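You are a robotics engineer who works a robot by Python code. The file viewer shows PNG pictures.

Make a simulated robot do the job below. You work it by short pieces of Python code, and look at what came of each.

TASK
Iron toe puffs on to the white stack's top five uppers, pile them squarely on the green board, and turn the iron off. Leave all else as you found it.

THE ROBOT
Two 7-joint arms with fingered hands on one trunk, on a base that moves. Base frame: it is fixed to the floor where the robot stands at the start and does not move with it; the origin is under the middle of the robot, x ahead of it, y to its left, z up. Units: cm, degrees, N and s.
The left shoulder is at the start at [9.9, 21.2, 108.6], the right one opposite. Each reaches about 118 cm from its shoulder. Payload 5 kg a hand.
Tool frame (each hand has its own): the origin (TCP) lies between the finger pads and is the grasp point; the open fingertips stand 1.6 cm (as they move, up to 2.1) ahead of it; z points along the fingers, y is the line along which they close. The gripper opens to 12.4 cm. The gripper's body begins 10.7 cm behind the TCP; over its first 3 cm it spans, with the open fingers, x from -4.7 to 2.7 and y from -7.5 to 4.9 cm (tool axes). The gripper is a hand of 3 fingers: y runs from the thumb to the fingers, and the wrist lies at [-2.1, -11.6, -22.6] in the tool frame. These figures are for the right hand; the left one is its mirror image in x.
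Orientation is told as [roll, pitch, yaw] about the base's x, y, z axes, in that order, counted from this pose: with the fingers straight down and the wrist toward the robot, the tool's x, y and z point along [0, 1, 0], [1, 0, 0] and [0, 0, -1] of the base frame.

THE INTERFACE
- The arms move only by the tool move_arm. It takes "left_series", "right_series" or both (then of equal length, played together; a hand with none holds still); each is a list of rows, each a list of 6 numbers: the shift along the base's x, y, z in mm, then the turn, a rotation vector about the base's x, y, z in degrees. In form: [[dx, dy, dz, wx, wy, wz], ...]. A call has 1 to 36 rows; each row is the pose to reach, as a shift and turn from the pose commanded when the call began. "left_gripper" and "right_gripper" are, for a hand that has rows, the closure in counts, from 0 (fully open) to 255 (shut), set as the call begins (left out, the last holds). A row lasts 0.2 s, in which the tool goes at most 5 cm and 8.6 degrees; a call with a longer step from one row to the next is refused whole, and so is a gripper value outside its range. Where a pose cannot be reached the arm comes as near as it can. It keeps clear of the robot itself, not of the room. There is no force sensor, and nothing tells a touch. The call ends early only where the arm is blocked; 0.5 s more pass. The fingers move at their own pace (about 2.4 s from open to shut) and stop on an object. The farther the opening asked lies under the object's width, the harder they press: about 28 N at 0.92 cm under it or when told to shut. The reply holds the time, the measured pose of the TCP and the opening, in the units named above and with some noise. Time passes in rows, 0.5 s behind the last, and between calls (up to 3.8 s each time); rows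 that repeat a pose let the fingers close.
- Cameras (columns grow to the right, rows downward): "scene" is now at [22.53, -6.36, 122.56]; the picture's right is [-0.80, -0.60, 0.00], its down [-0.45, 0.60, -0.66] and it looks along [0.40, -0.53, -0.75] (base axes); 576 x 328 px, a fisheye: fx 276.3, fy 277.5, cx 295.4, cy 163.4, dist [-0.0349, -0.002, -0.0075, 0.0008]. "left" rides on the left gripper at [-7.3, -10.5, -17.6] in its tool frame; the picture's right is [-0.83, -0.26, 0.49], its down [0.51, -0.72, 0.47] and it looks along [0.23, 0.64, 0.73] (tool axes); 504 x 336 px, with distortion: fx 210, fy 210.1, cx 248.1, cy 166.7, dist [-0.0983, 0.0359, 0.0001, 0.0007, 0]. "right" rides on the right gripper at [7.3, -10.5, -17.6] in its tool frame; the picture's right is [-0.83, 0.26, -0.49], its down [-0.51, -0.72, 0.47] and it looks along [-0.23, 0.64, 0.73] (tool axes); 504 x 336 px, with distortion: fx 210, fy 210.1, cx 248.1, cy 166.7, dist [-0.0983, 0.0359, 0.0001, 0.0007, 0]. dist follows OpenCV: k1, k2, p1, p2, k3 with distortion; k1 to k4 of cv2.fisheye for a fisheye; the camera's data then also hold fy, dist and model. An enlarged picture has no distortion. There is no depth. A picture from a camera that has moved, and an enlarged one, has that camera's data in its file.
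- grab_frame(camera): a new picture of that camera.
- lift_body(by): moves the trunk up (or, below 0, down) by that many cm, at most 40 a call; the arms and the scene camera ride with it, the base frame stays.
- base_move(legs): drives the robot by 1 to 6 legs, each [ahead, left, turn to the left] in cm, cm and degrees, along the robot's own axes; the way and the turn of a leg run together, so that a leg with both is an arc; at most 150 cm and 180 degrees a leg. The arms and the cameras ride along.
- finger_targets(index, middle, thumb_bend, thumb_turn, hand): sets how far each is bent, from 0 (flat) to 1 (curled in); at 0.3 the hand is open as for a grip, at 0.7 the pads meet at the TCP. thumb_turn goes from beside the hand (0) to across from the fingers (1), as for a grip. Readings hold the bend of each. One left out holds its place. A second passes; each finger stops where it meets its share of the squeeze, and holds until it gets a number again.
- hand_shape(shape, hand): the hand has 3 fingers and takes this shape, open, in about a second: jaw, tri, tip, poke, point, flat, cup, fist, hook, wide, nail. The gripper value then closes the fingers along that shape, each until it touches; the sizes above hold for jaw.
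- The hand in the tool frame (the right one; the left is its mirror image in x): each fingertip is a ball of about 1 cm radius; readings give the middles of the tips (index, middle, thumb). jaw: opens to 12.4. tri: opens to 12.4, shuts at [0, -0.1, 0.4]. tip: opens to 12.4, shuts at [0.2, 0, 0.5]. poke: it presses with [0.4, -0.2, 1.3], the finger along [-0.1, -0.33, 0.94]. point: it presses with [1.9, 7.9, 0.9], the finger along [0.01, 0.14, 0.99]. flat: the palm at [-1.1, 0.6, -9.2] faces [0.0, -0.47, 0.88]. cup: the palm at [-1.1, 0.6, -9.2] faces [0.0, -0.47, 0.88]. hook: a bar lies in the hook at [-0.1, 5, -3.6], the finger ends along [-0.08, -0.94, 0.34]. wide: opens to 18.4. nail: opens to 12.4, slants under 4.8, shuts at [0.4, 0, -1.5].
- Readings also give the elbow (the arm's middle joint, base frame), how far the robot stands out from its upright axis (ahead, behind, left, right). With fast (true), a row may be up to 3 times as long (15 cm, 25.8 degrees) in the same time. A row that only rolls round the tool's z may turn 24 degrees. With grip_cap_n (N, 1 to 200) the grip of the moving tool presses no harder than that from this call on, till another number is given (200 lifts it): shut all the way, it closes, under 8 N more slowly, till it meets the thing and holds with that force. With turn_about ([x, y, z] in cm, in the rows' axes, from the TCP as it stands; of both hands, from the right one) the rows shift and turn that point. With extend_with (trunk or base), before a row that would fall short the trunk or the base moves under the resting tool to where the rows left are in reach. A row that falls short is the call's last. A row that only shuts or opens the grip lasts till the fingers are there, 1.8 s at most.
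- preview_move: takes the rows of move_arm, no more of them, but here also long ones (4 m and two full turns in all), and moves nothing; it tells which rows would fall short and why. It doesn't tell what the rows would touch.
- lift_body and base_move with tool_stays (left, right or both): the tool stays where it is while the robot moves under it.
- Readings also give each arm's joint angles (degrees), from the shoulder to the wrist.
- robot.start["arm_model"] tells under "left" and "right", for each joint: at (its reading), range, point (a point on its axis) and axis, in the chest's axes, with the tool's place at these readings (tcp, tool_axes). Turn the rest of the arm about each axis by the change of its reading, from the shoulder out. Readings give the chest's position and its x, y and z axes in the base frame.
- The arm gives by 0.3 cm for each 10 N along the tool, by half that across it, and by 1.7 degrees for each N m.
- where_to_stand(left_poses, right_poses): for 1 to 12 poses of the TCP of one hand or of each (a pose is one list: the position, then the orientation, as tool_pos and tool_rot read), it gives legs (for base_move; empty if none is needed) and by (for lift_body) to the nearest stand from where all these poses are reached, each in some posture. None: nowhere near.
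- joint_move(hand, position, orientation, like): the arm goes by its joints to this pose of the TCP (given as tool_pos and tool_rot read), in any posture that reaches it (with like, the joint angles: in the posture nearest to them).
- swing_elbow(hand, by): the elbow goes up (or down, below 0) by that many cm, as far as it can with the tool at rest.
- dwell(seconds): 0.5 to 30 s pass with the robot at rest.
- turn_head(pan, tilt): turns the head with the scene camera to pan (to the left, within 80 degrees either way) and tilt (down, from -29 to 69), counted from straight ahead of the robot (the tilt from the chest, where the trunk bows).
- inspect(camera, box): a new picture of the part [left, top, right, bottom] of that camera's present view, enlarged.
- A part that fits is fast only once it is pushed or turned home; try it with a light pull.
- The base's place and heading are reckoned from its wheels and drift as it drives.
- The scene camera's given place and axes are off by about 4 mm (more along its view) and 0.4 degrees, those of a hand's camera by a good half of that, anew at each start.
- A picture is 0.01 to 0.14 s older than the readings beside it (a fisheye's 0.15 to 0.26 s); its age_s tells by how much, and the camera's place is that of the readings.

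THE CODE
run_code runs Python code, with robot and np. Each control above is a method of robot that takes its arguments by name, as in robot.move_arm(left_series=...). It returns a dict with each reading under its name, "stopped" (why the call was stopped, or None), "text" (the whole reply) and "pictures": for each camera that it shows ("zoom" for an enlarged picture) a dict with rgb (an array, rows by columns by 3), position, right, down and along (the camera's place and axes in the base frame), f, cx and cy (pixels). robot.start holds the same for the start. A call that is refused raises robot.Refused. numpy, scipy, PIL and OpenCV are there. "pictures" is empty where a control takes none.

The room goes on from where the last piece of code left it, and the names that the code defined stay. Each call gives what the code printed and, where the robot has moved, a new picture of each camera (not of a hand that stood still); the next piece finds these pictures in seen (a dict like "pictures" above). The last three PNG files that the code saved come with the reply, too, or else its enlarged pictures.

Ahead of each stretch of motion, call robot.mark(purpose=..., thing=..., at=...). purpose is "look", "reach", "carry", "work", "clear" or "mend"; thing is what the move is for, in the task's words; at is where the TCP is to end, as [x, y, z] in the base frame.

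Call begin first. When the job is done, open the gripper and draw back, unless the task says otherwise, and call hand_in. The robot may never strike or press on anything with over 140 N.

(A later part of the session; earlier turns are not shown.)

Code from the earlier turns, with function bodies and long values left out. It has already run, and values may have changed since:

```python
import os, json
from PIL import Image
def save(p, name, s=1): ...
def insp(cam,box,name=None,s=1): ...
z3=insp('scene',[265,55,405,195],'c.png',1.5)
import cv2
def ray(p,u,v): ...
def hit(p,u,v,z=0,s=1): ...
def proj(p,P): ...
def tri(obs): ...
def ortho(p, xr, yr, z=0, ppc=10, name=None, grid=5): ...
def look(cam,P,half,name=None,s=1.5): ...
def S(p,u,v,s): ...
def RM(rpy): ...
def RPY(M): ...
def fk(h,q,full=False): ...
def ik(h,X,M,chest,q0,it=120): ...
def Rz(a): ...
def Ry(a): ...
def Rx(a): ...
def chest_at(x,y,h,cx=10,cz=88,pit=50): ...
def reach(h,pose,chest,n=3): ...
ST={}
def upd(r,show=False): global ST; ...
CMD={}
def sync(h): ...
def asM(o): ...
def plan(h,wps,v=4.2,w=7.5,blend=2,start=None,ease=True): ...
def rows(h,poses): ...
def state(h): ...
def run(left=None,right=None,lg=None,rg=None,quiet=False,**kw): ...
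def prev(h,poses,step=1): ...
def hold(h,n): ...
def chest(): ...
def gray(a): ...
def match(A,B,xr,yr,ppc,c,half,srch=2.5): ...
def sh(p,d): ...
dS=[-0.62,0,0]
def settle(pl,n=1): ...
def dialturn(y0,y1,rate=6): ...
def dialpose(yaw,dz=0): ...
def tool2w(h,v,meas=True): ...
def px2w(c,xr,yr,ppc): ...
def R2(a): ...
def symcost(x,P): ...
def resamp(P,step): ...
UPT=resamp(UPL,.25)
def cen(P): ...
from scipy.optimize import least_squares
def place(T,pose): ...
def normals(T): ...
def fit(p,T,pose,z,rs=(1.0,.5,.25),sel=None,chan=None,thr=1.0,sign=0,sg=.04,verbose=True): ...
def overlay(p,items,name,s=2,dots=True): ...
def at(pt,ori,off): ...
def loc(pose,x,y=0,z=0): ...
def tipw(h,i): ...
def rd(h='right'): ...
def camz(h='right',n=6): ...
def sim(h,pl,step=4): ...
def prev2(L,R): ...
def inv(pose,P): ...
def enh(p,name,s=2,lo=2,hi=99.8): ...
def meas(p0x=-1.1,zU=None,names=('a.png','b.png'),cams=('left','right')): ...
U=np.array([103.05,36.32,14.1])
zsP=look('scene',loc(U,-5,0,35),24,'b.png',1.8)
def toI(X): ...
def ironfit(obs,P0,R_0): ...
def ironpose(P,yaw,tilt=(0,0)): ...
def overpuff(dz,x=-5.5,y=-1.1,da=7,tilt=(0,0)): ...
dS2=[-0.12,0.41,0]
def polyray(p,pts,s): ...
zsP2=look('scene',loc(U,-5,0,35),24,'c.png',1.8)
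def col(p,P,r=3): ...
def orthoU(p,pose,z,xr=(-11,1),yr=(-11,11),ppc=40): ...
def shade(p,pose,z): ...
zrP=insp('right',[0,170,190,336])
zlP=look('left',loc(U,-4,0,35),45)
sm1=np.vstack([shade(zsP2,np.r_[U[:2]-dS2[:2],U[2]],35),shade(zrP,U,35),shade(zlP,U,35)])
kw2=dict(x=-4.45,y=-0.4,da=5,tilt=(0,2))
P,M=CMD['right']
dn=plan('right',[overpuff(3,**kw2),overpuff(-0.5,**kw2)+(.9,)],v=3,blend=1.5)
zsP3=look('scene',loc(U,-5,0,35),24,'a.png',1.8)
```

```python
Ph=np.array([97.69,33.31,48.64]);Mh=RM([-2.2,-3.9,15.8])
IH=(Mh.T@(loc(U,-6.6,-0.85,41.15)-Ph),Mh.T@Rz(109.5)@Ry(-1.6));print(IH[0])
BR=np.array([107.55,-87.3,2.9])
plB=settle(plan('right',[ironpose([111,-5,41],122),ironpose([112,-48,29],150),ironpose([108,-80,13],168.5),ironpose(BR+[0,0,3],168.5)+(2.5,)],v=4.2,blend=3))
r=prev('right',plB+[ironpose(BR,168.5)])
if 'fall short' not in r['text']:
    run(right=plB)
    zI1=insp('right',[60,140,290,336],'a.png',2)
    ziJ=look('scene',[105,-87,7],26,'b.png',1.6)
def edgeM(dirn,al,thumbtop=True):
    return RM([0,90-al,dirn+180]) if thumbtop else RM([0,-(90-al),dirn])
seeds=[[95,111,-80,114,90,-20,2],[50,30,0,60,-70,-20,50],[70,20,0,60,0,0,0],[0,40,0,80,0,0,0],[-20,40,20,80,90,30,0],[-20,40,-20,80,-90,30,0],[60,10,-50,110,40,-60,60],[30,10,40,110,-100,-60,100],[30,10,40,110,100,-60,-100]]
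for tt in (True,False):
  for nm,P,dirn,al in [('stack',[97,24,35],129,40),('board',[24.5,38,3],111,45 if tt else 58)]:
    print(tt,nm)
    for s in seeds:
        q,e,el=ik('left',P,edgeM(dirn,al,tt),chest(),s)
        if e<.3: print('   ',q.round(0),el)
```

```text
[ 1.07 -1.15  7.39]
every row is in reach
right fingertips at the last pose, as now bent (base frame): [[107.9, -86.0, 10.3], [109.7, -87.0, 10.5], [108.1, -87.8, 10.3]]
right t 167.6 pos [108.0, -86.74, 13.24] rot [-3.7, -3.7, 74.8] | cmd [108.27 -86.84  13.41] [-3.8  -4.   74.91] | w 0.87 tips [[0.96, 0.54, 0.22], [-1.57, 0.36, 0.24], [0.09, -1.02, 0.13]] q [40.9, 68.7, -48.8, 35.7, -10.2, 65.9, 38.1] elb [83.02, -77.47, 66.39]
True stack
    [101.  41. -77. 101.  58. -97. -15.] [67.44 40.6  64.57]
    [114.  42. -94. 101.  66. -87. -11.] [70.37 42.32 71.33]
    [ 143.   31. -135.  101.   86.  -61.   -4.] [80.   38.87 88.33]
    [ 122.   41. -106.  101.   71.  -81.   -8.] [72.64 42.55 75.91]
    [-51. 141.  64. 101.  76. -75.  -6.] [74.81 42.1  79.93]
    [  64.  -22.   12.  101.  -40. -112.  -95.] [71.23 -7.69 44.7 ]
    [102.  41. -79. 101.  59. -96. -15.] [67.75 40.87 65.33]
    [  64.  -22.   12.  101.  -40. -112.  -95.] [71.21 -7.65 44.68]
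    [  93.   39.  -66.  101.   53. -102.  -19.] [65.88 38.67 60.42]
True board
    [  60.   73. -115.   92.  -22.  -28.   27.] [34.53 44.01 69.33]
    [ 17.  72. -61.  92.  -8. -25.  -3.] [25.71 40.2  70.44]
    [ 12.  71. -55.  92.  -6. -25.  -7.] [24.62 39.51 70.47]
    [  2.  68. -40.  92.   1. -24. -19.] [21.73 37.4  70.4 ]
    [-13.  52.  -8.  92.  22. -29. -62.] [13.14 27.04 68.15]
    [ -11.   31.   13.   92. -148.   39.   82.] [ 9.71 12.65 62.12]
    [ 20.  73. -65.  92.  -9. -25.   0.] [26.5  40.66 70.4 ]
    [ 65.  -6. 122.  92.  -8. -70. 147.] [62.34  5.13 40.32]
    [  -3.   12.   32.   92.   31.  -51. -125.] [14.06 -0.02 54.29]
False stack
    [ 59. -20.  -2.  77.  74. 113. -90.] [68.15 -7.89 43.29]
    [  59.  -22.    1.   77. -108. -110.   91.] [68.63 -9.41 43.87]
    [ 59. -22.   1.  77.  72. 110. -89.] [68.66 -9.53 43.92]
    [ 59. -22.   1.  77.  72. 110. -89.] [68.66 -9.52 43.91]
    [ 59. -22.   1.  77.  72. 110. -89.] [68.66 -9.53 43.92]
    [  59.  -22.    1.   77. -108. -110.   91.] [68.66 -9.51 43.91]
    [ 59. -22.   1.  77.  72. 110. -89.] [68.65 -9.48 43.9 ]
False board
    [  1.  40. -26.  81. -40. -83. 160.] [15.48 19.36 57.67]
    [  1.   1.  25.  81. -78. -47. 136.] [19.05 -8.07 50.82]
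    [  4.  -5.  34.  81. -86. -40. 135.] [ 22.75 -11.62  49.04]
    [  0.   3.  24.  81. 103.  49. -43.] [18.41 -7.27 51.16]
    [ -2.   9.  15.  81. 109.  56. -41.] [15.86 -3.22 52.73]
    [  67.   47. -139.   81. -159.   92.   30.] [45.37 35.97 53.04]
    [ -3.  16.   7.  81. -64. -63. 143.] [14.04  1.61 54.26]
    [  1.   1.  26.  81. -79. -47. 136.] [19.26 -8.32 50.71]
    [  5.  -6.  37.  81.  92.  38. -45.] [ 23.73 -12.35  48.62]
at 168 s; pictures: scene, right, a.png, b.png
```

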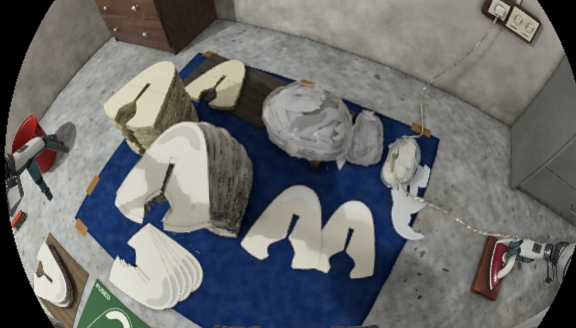

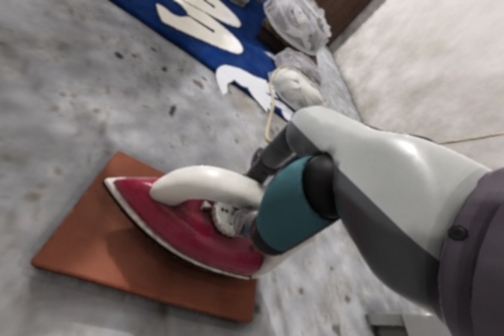

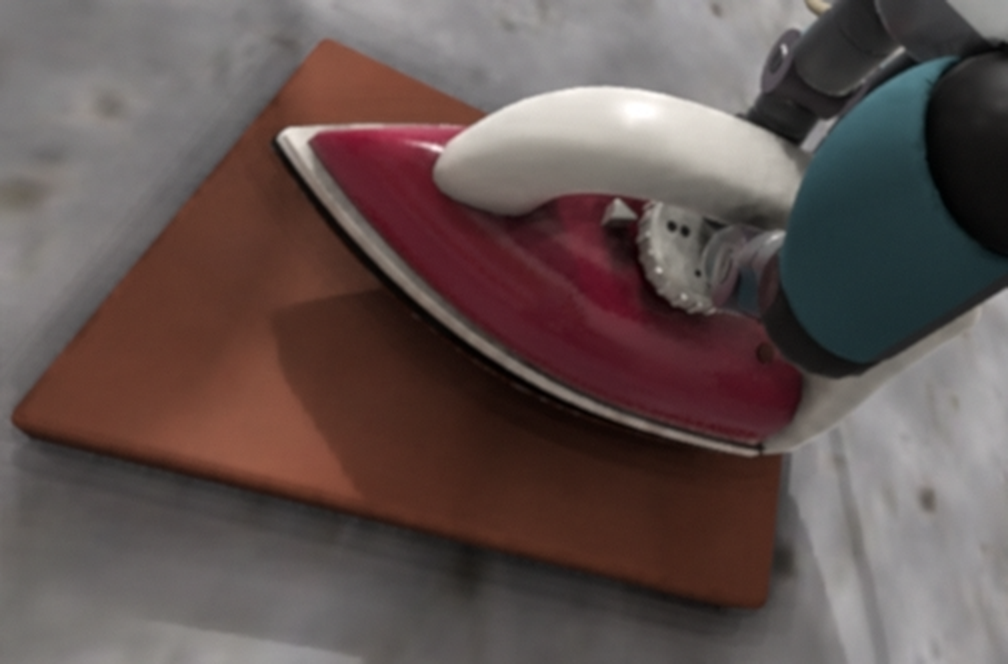

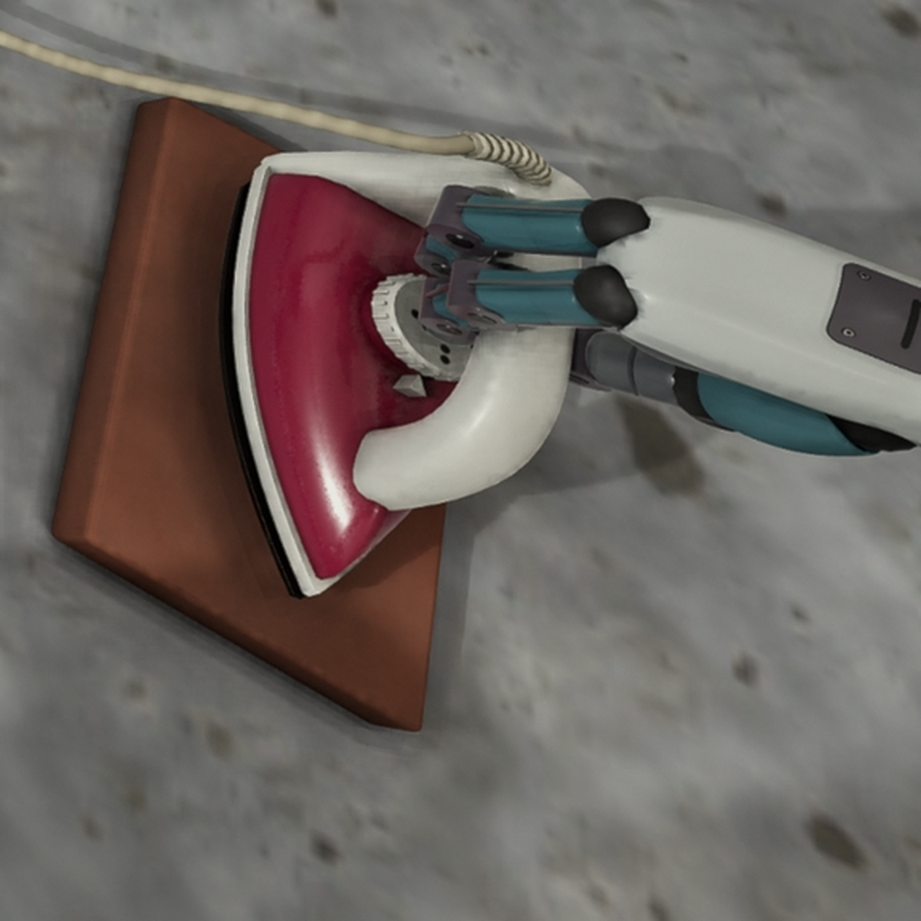

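```python
zc1=insp('scene',[340,90,460,230],'a.png',1.8)
zc0=z3
ortho(zc1,(100,170),(-65,5),0,12,'b.png',grid=5)
ortho(zc0,(100,170),(-65,5),0,12,'c.png',grid=5);
```

```text
at 168 s; pictures: a.png, b.png, c.png
```

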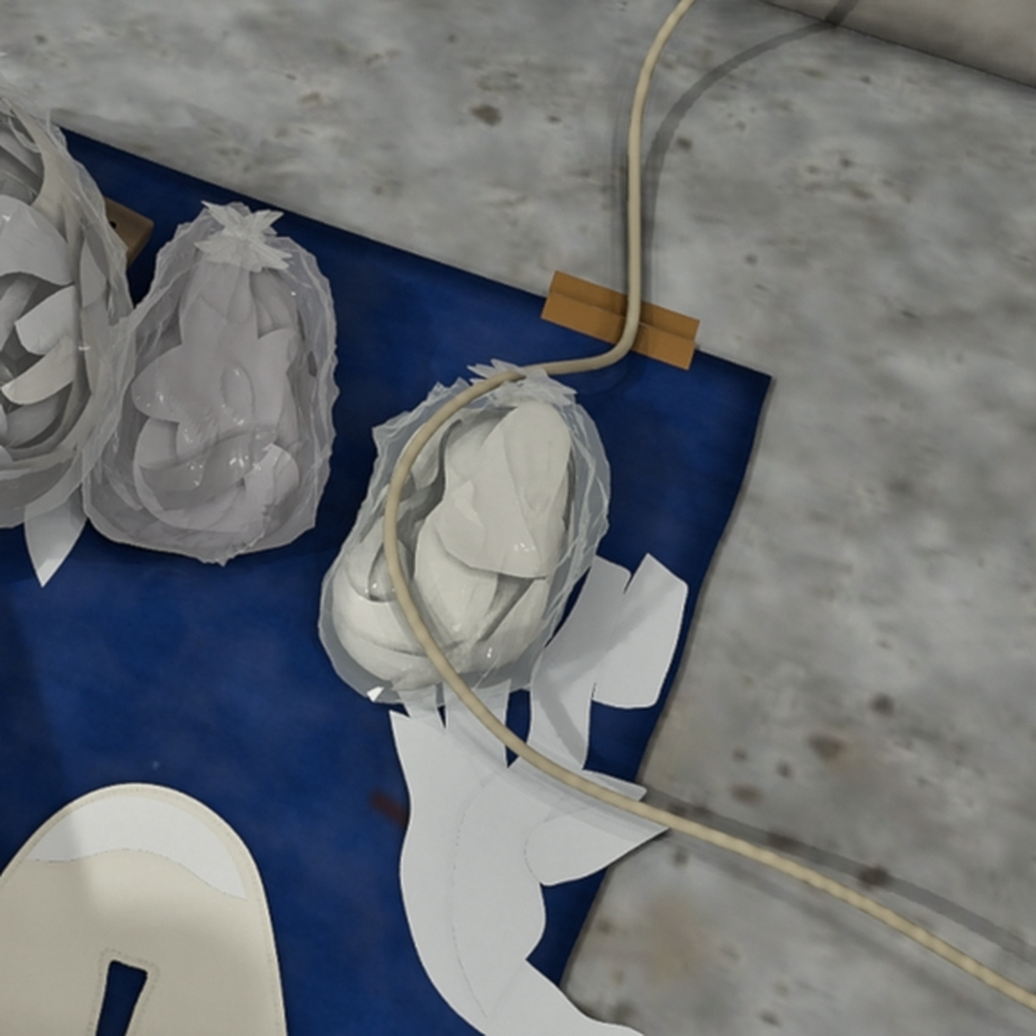

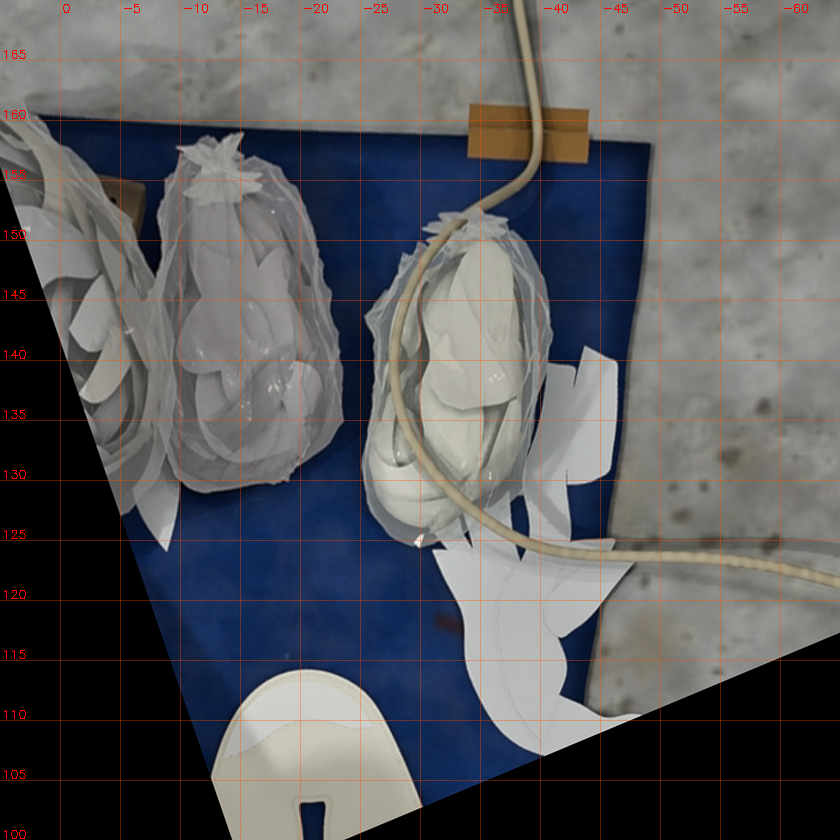

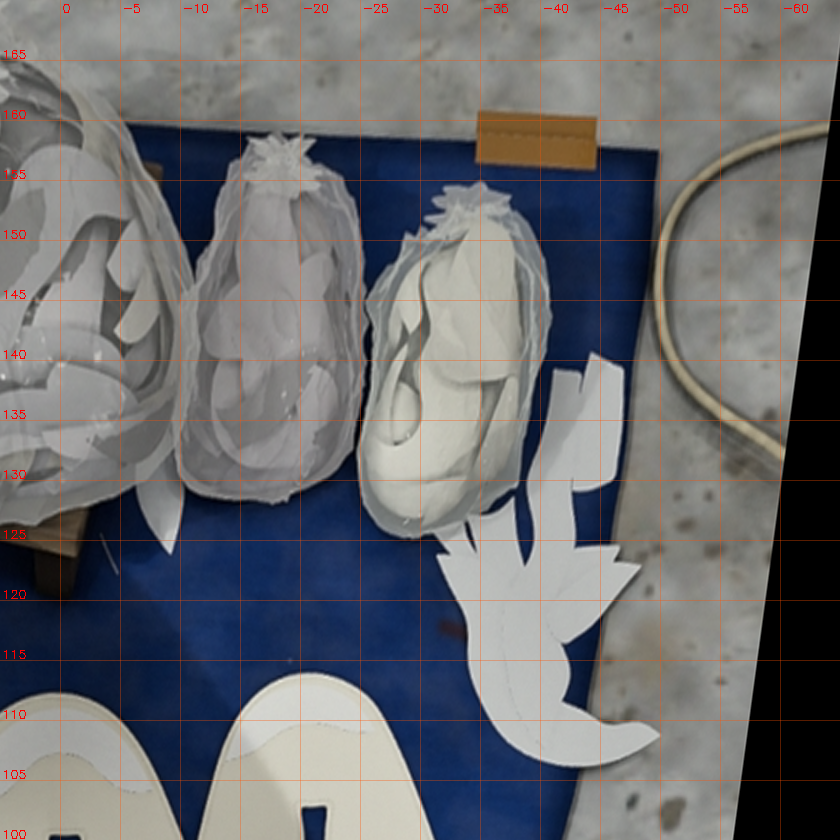

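```python
print(sorted(os.listdir('.'))[:400])
print('tip',tri([S(zI1,275,143,2),S(sh(ziJ,dS),297,596,1.6)]),'d2o',tri([S(zI1,672,226,2),S(sh(ziJ,dS),445,359,1.6)]))
```

```text
['.link', '.mark', '.new', '.shown', 'a.png', 'b.png', 'c.png', 'now.json', 'pics', 'printed.txt']
tip (array([ 94.46, -84.32,   5.68]), [0.059931598193310204, 0.05993159819331678]) d2o (array([106.02, -86.37,  11.52]), [0.05674617868812524, 0.05674617868811889])
at 168 s; pictures: none, as the robot has not moved
```

```python
pose_dn=ironpose(BR+[0.1,-0.4,-0.15],168.5,(0,-1))
run(right=settle(plan('right',[pose_dn],v=1.0)),quiet=True);print(rd())
robot.mark(purpose='clear',thing='iron',at=[106,-87,22])
P,M=CMD['right']
run(right=[(P+[0,0,.15],M)]+[(P+[0,0,.4],M)]*5+plan('right',[(P+[0,0,6],M,2.2),(P+[-4,1,12],[0,0,70])],v=3.5,start=(P+[0,0,.4],M)),rg=90)
zr=look('right',[103,-86,6],75,'a.png',2)
ziJ=look('scene',[105,-87,7],22,'b.png',1.6)
fs=sorted(os.listdir('pics'));print(len(fs),[f for f in fs if 'scene' in f][:80])
```

```text
tcp [108.56, -87.16, 10.57] cmdz 10.25 rot [-2.9, -3.9, 75.0] | idx [107.79 -86.38  10.34] th [108.25 -88.02  10.35] | tips [0.96, 0.54, 0.22] [0.09, -0.92, 0.15] w 0.87
right t 174.7 pos [104.41, -86.22, 22.28] rot [0.0, 0.0, 69.9] | cmd [104.5  -86.27  22.25] [ 0.  0. 70.] | w 7.9 tips [[0.86, 5.02, 0.46], [-1.54, 4.95, 0.41], [-0.01, -5.14, 0.3]] q [21.4, 88.7, -49.1, 63.4, 12.4, 53.2, 35.8] elb [84.71, -80.83, 81.78]
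824 ['000_scene.json', '000_scene.png', '001_scene.json', '001_scene.png', '006_scene.json', '006_scene.png', '039_scene.json', '039_scene.png', '041_scene.json', '041_scene.png', '044_scene.json', '044_scene.png', '046_scene.json', '046_scene.png', '047_scene.json', '047_scene.png', '049_scene.json', '049_scene.png', '052_scene.json', '052_scene.png', '054_scene.json', '054_scene.png', '056_scene.json', '056_scene.png', '059_scene.json', '059_scene.png', '060_scene.json', '060_scene.png', '066_scene.json', '066_scene.png', '068_scene.json', '068_scene.png', '071_scene.json', '071_scene.png', '074_scene.json', '074_scene.png', '079_scene.json', '079_scene.png', '081_scene.json', '081_scene.png', '084_scene.json', '084_scene.png', '090_scene.json', '090_scene.png', '092_scene.json', '092_scene.png', '097_scene.json', '097_scene.png', '099_scene.json', '099_scene.png', '104_scene.json', '104_scene.png', '112_scene.json', '112_scene.png', '120_scene.json', '120_scene.png', '122_scene.json', '122_scene.png', '127_scene.json', '127_scene.png', '138_scene.json', '138_scene.png', '144_scene.json', '144_scene.png', '148_scene.json', '148_scene.png', '154_scene.json', '154_scene.png', '158_scene.json', '158_scene.png', '163_scene.json', '163_scene.png', '175_scene.json', '175_scene.png', '179_scene.json', '179_scene.png', '185_scene.json', '185_scene.png', '193_scene.json', '193_scene.png']
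at 175 s; pictures: scene, right, a.png, b.png
```

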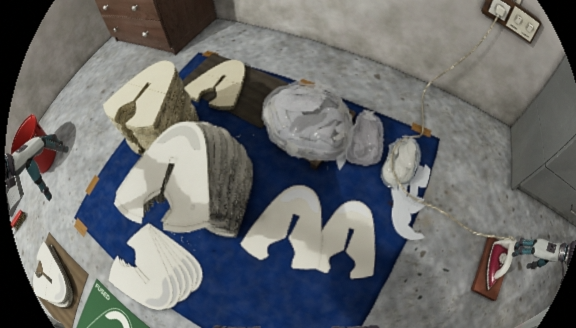

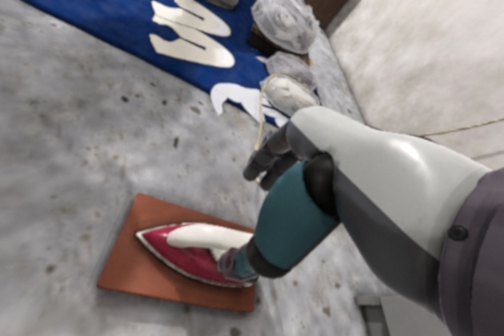

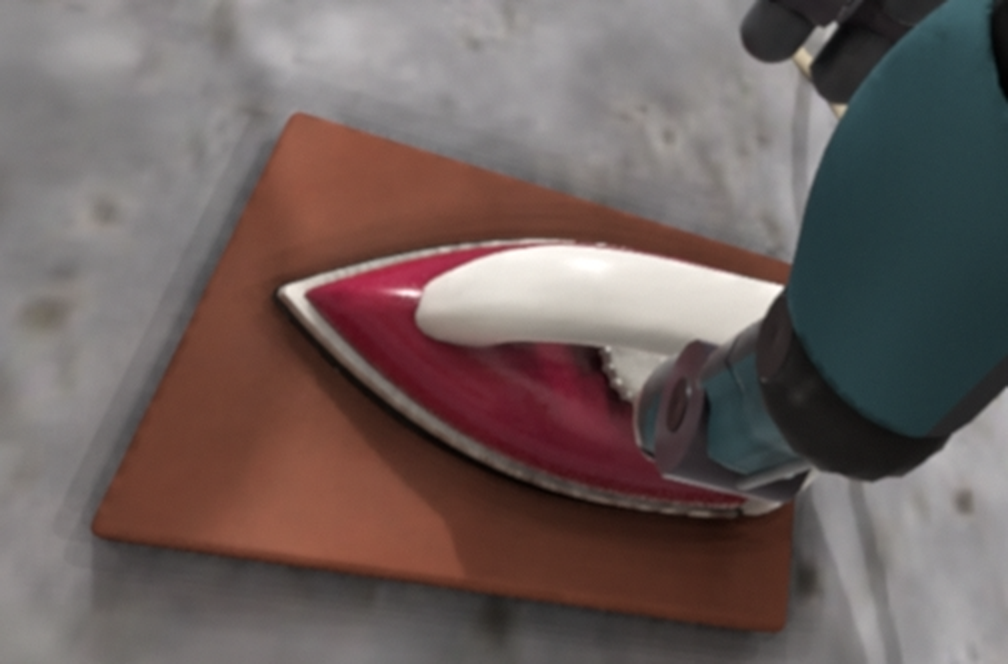

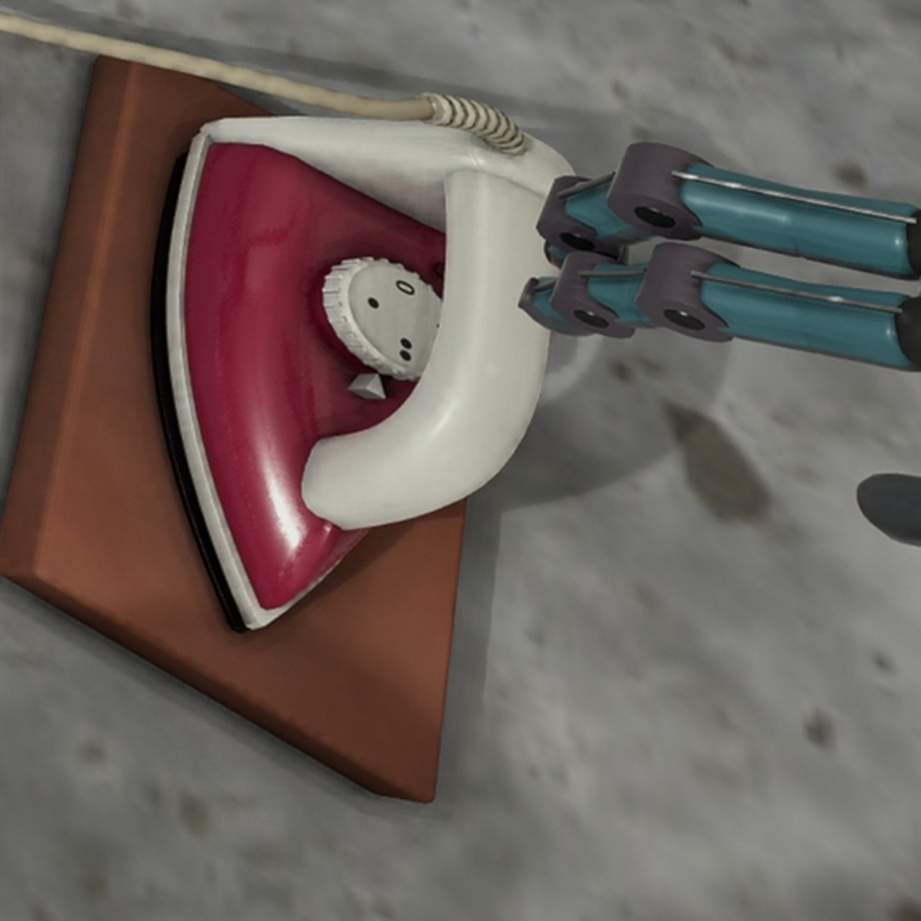

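```python
def edgeinfo(x):
    c=UPT[(UPT[:,1]<-5)&(UPT[:,0]>-25)];c=c[abs(c[:,1])>4+0.28*abs(c[:,0])]
    k=np.polyfit(c[abs(c[:,0]-x)<3][:,0],c[abs(c[:,0]-x)<3][:,1],2);y=np.polyval(k,x);s=np.polyval(np.polyder(k),x)
    n=np.array([s,-1.]);return np.array([x,y]),n/np.linalg.norm(n)
E,nE=edgeinfo(-9.5);print(E,nE)
U=np.array([103.1,36.25,14.1])
dirL=np.degrees(np.arctan2(-nE[1],-nE[0]));print(dirL)
THL=np.array([0,-5.55,0.35])
def thumbat(pose,d,z,al=50): return at(loc(pose,*(E+d*nE),z),edgeM(pose[2]+dirL,al),THL)
plL=settle(plan('left',[([80,46,56],[0,22,-15]),thumbat(U,-4.6,44)],v=3.6,w=6.5,blend=3))
plR=plan('right',[([85,-84,22],[0,0,45]),([54,-80,13],[0,0,21])],v=4,blend=3)
print(len(plL),len(plR))
if prev2(plL,plR):
    upd(robot.hand_shape(shape='nail',hand='right'))
    robot.mark(purpose='reach',thing='fused upper',at=list(thumbat(U,-4.6,36)[0]))
    run(left=plL,right=plR,lg=70,rg=170)
```

```text
[-9.5  -9.45] [ 0.38 -0.92]
112.340775684054
19 17
every row is in reach
left fingertips at the last pose, as now bent (base frame): [[98.5, 20.2, 35.8], [100.5, 21.6, 35.7], [92.7, 29.4, 45.1]]
right fingertips at the last pose, as now bent (base frame): [[58.3, -77.3, 12.6], [59.1, -79.6, 12.7], [49.2, -81.8, 12.8]]
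left t 179.9 pos [96.37, 24.82, 40.53] rot [0.0, 40.0, -53.6] | cmd [96.11 24.87 40.7 ] [ -0.    40.   -53.56] | w 9.25 tips [[-0.77, 5.54, 0.52], [1.54, 5.46, 0.51], [-0.01, -5.6, 0.43]] q [101.6, 48.5, -71.4, 109.4, 64.8, -92.0, -19.0] elb [63.22, 43.93, 67.48]
right t 179.9 pos [53.94, -79.74, 13.18] rot [0.4, -0.1, 21.1] | cmd [ 54. -80.  13.] [ 0.  0. 21.] | w 4.14 tips [[0.46, 3.02, -1.55], [-1.27, -0.45, -5.54], [0.3, -3.14, -1.64]] q [1.2, 69.1, -79.4, 82.9, 91.3, 72.6, -13.0] elb [69.84, -82.71, 71.48]
at 180 s; pictures: scene, right, left
```

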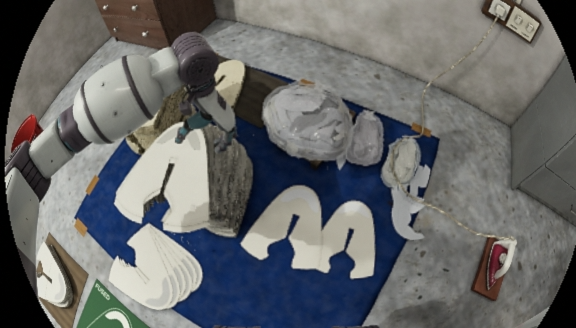

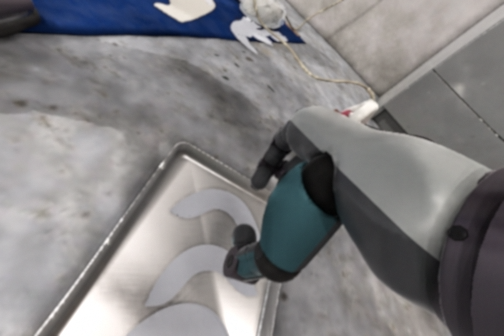

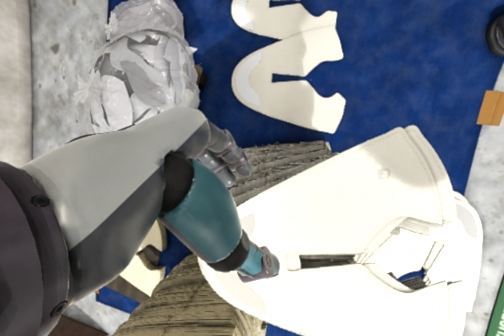

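```python
zl5=insp('left',[205,115,355,215],'a.png',2)
zs5=look('scene',[95,22,25],34,'b.png',1.8)
print(zl5['position'],inv(U,zl5['position']))
```

```text
[92.16 17.81 60.76] [[-15.1  -15.22]]
at 180 s; pictures: a.png, b.png
```

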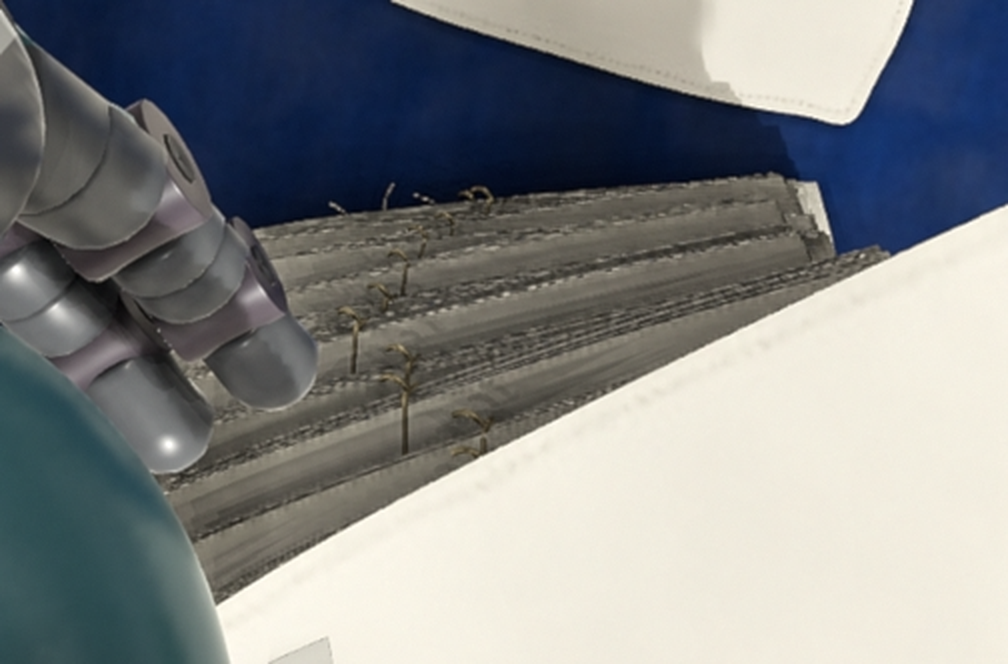

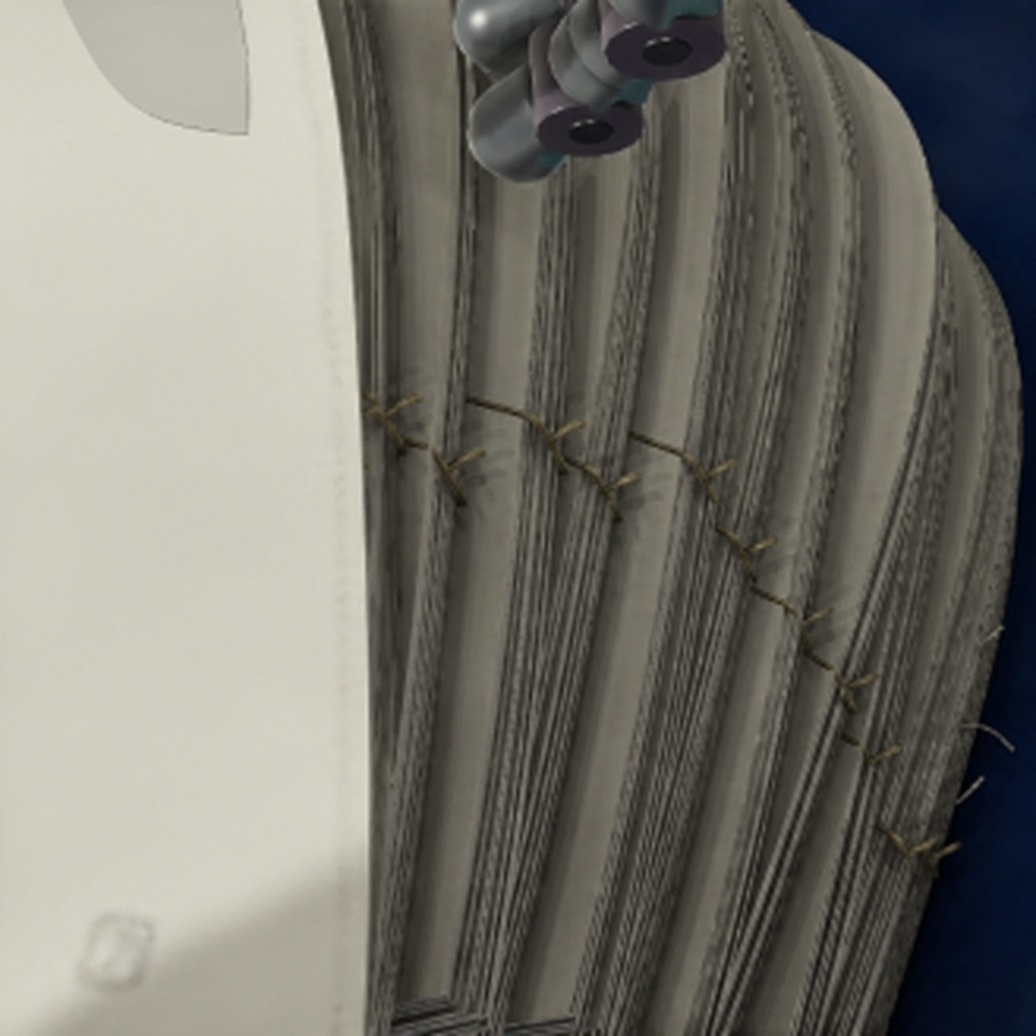

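```python
s5=sh(zs5,dS2)
for a,b in [((385,412),(478,452)),((450,468),(483,425)),((552,437),(407,390)),((612,487),(410,357)),((705,475),(355,320))]:
    X,e=tri([S(s5,*a,1.8),S(zl5,*b,2)]);l=inv(U,X)[0];Ex,nx=edgeinfo(l[0]);print(X,np.round(e,2),l,'out',((l-Ex)@nx).round(2))
for u,v,z in [(200,535,30.5),(185,480,27.5),(230,410,24.5)]:
    l=inv(U,hit(zl5,u,v,z,2))[0];Ex,nx=edgeinfo(l[0]);print(z,l,((l-Ex)@nx).round(2))
P,M=thumbat(U,-4.6,36)
for t in ST['left_fingertips']:
    X=P+M@np.array(t);l=inv(U,X)[0];print('tip',X,l,((l-E)@nE).round(2))
```

```text
[93.75 23.64 30.74] [0.16 0.16] [-12.14  -9.96] out -0.48
[93.99 23.42 27.79] [0. 0.] [-11.96 -10.23] out -0.17
[96.24 23.13 25.17] [0.03 0.03] [ -9.85 -11.05] out 1.36
[96.55 22.56 22.57] [0.05 0.05] [ -9.69 -11.68] out 2.0
[98.58 21.97 19.82] [0.03 0.03] [ -7.86 -12.74] out 3.64
30.5 [-5.23 -8.92] 1.27
27.5 [-4.1  -9.78] 2.5
24.5 [ -4.76 -11.08] 3.31
tip [97.82 21.27 28.74] [ -8.77 -13.24] 3.79
tip [99.64 22.69 28.8 ] [ -6.66 -12.31] 3.73
tip [93.39 28.54 35.97] [-11.29  -5.11] -4.69
at 180 s; pictures: none, as the robot has not moved
```

```python
run(left=settle(plan('left',[thumbat(U,-4.8,37.2,53),thumbat(U,-4.8,35.8,53)+(.6,)],v=2,blend=1.5)),quiet=True);print(rd('left'))
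zs5=look('scene',[92,28,34],45,'b.png',1.6)
robot.mark(purpose='work',thing='fused upper',at=list(thumbat(U,-0.7,35.8,53)[0]))
run(left=settle(plan('left',[thumbat(U,-0.7,35.8,53)],v=.9,blend=1.5)),quiet=True);print(rd('left'))
zs6=look('scene',[90,28,34],58,'a.png',1.8)
```

```text
tcp [96.25, 24.85, 32.89] cmdz 32.74 rot [0.2, 37.1, -53.4] | idx [98.08 21.1  29.13] th [93.43 28.64 35.92] | tips [-0.77, 5.54, 0.52] [-0.01, -5.6, 0.43] w 9.26
tcp [98.55, 21.48, 32.67] cmdz 32.74 rot [0.2, 37.1, -53.3] | idx [100.39  17.73  28.91] th [95.72 25.26 35.7 ] | tips [-0.77, 5.54, 0.52] [-0.01, -5.6, 0.43] w 9.08
at 184 s; pictures: scene, left, b.png, a.png
```

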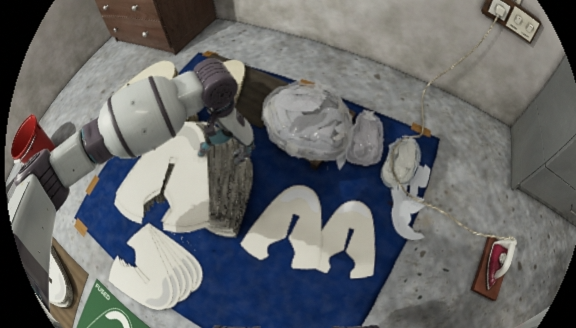

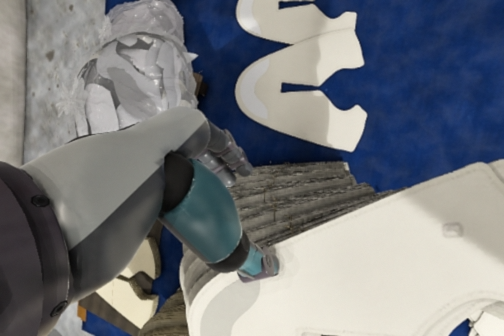

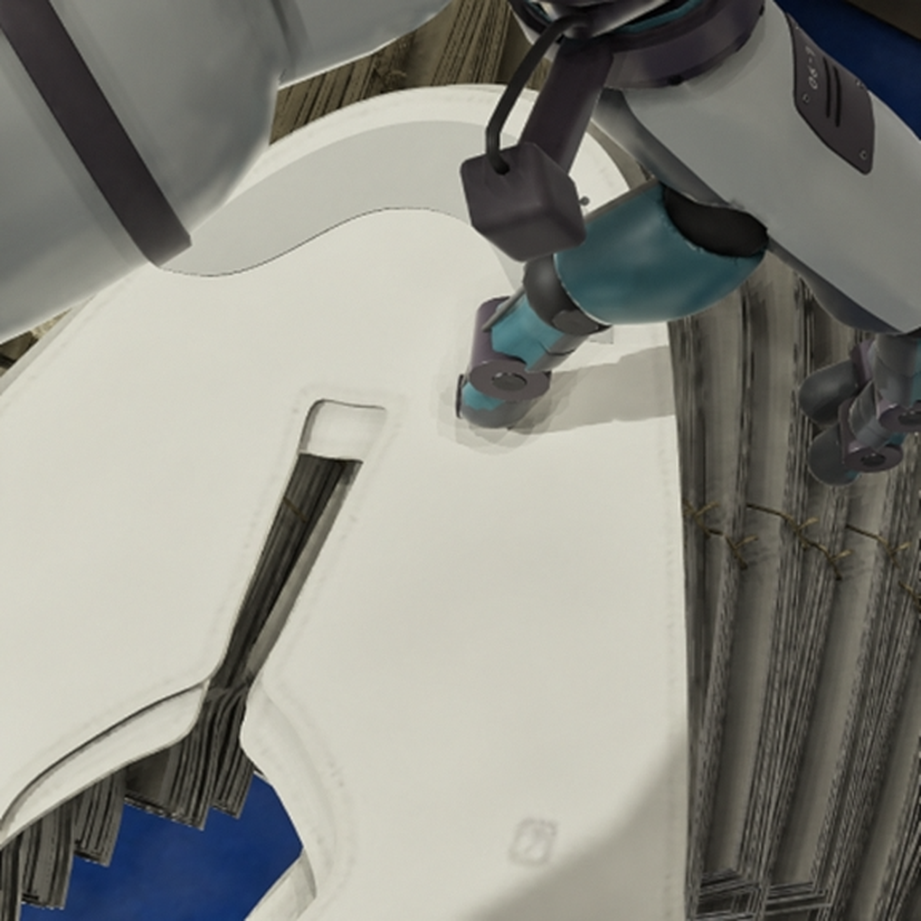

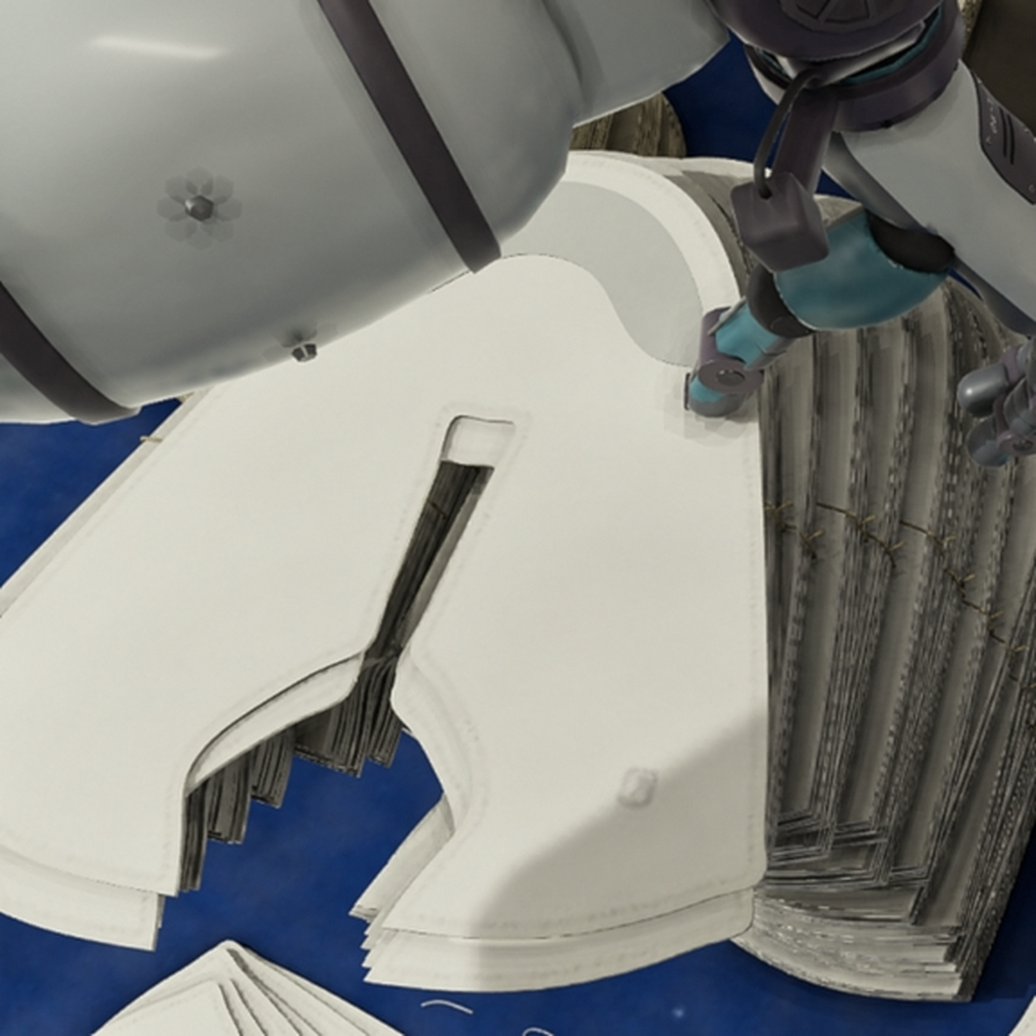

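```python
robot.mark(purpose='mend',thing='fused upper',at=list(thumbat(U,-4.8,35.4,53)[0]))
run(left=plan('left',[thumbat(U,-2.5,36.1,53),thumbat(U,-4.8,36.0,53),thumbat(U,-4.8,35.5,53)+(.5,)],v=1.4,blend=1),quiet=True);print(rd('left'))
t0=ST['left_fingertips'][2]
for zc in (35.3,35.1):
    if ST['left_fingertips'][2]!=[-0.01,-5.6,0.43] or tipw('left',2)[2]-(zc+.2)>.25: break
    run(left=plan('left',[thumbat(U,-4.8,zc,53)],v=.6,blend=1),quiet=True);print(zc,rd('left'))
zs5=look('scene',tipw('left',2),14,'a.png',1.6)
```

```text
tcp [96.16, 24.89, 32.44] cmdz 32.44 rot [0.2, 37.2, -53.4] | idx [97.99 21.14 28.67] th [93.34 28.67 35.48] | tips [-0.77, 5.54, 0.52] [-0.01, -5.6, 0.43] w 9.13
35.3 tcp [96.08, 24.87, 32.51] cmdz 32.24 rot [0.1, 37.1, -53.4] | idx [97.91 21.12 28.75] th [93.34 28.62 35.7 ] | tips [-0.77, 5.54, 0.52] [0.04, -5.63, 0.26] w 9.09
at 186 s; pictures: scene, left, a.png
```

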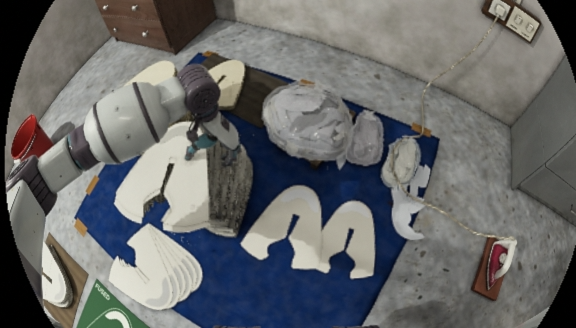

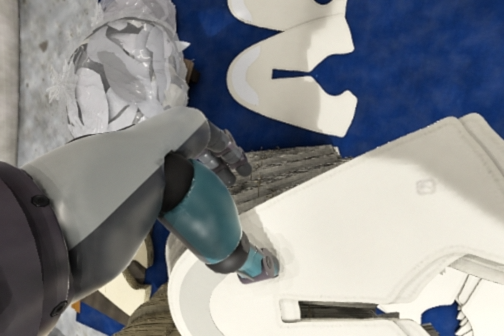

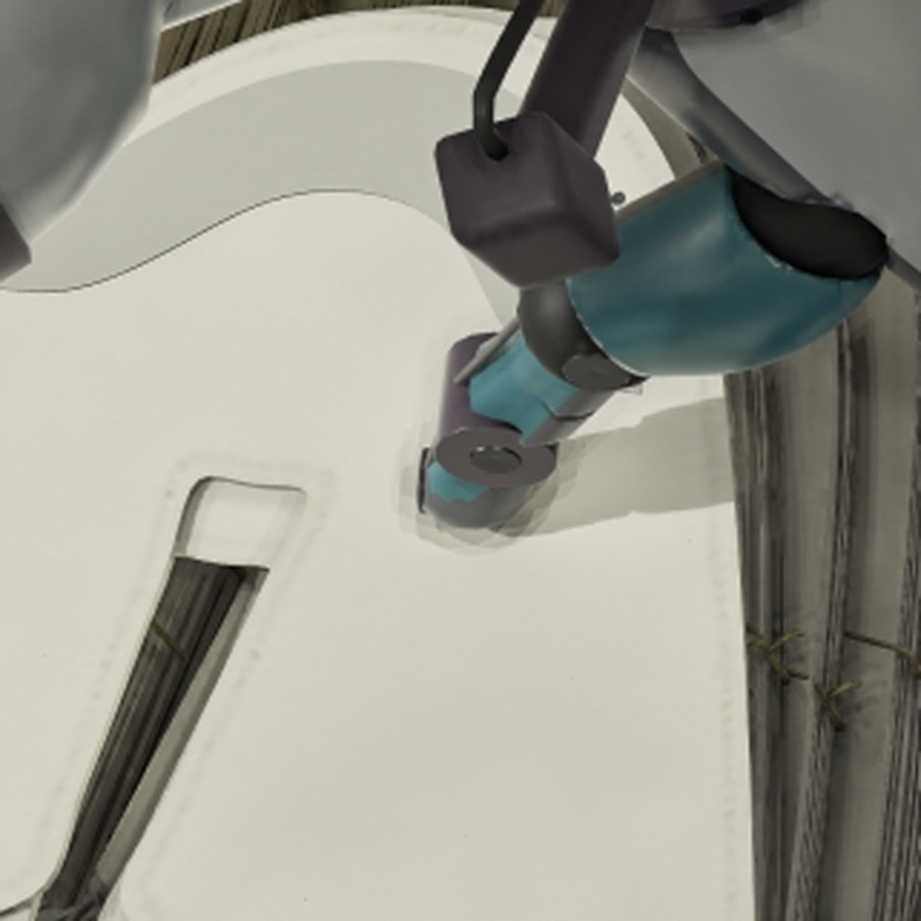

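```python
robot.mark(purpose='work',thing='fused upper',at=list(thumbat(U,-0.7,35.3,53)[0]))
run(left=settle(plan('left',[thumbat(U,-0.7,35.32,53)],v=.9,blend=1.5)),quiet=True);print(rd('left'))
zs6=look('scene',[90,28,34],58,'a.png',1.8)
```

```text
tcp [98.46, 21.87, 32.39] cmdz 32.26 rot [0.1, 37.1, -53.4] | idx [100.29  18.12  28.63] th [95.63 25.67 35.54] | tips [-0.77, 5.54, 0.52] [-0.01, -5.68, 0.35] w 8.93
at 188 s; pictures: scene, left, a.png
```

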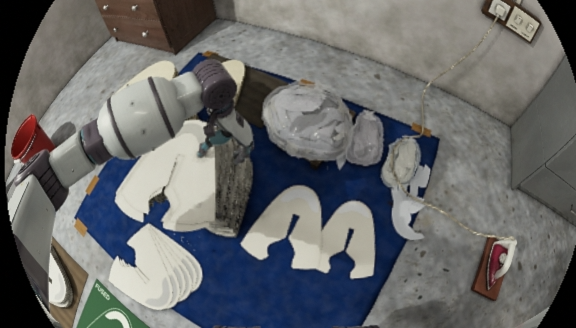

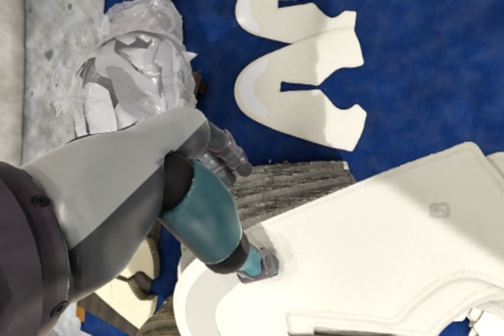

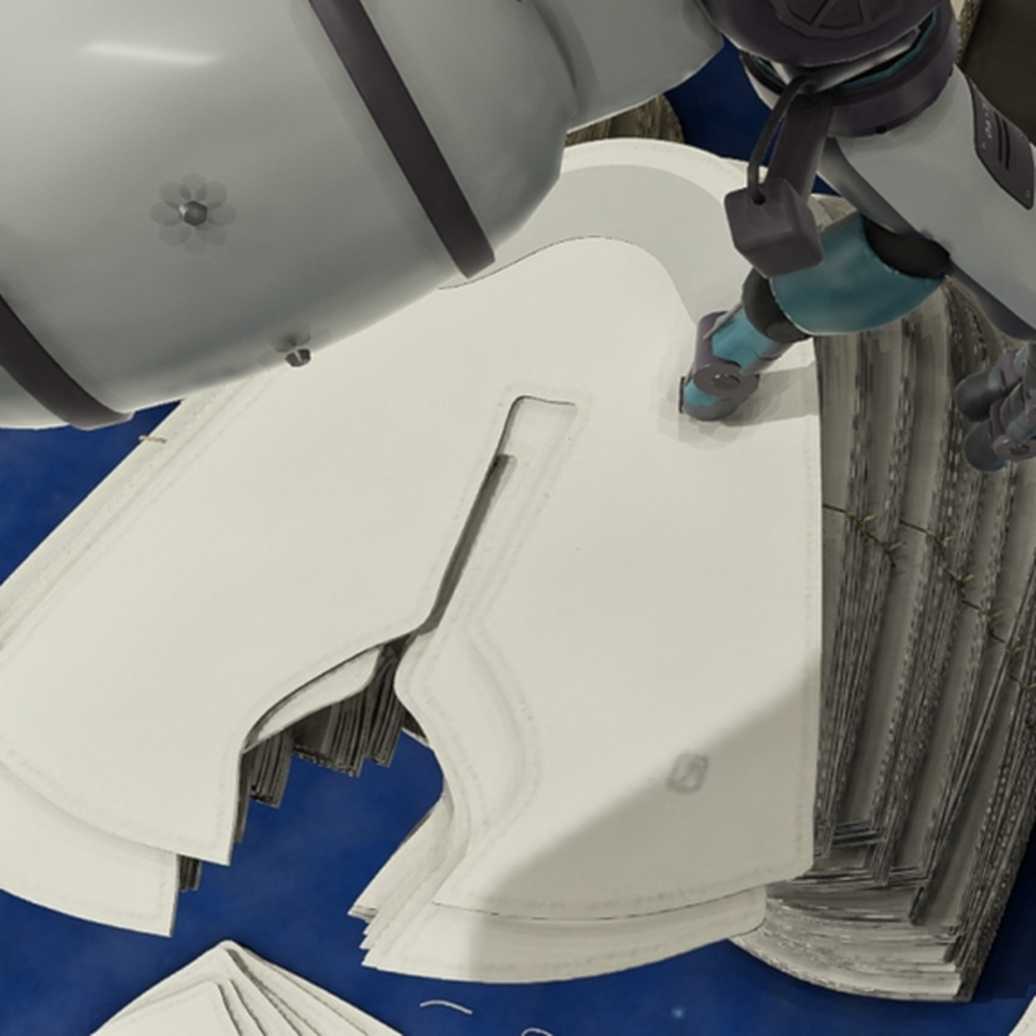

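```python
s6=sh(zs6,dS2)
def cornerfit(p,pix,z,s,pose0):
    W=np.array([hit(p,u,v,z,s)[:2] for (u,v),_ in pix]);L=np.array([l for _,l in pix],float)
    sol=least_squares(lambda x:(place(L,x)-W).ravel(),pose0);print('corner res',sol.fun.round(2));return sol.x
def near(x,y): return UPT[np.argmin(np.linalg.norm(UPT-[x,y],axis=1))]
C_SL,C_SR=np.array([-12.15,1.22]),np.array([-12.15,-1.22]);C_HL,C_HR=np.array([-30.55,3.58]),np.array([-30.55,-3.58]);C_OL,C_OR=np.array([-27.1,15.27]),np.array([-27.1,-15.27])
print([near(*c) for c in (C_SL,C_HL,C_OL)])
u1=cornerfit(s6,[((520,397),C_SL),((577,403),C_SR),((230,864),C_HL),((433,905),C_HR),((813,868),C_OR)],35,1.8,U)
u1=fit(s6,UPT,u1,35,rs=(.4,.2,.12))
u2=cornerfit(s6,[((171,936),C_HL),((362,966),C_HR),((765,925),C_OR)],34.8,1.8,U)
print(u1,u2)
def outd(pose,X):
    l=inv(pose,X)[0];Ex,nx=edgeinfo(l[0]);return (l-Ex)@nx
print('overhang',outd(u2,loc(u1,*E)))
overlay(s6,[(UPT,u1,35),(UPT,u2,34.8)],'a.png',1.8)
```

```text
[array([-12.27,   1.02]), array([-30.55,   3.71]), array([-27.2 ,  15.24])]
corner res [ 0.04  0.13 -0.04 -0.17 -0.07  0.08  0.01 -0.01  0.06 -0.03]
fit [104.91  34.02  11.74] n 471 / 532 inl 310 med 0.042
corner res [-0.01  0.3   0.04 -0.43 -0.03  0.13]
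[104.91  34.02  11.74] [102.2   35.18  13.12]
overhang 2.1956927708214264
at 188 s; pictures: a.png
```

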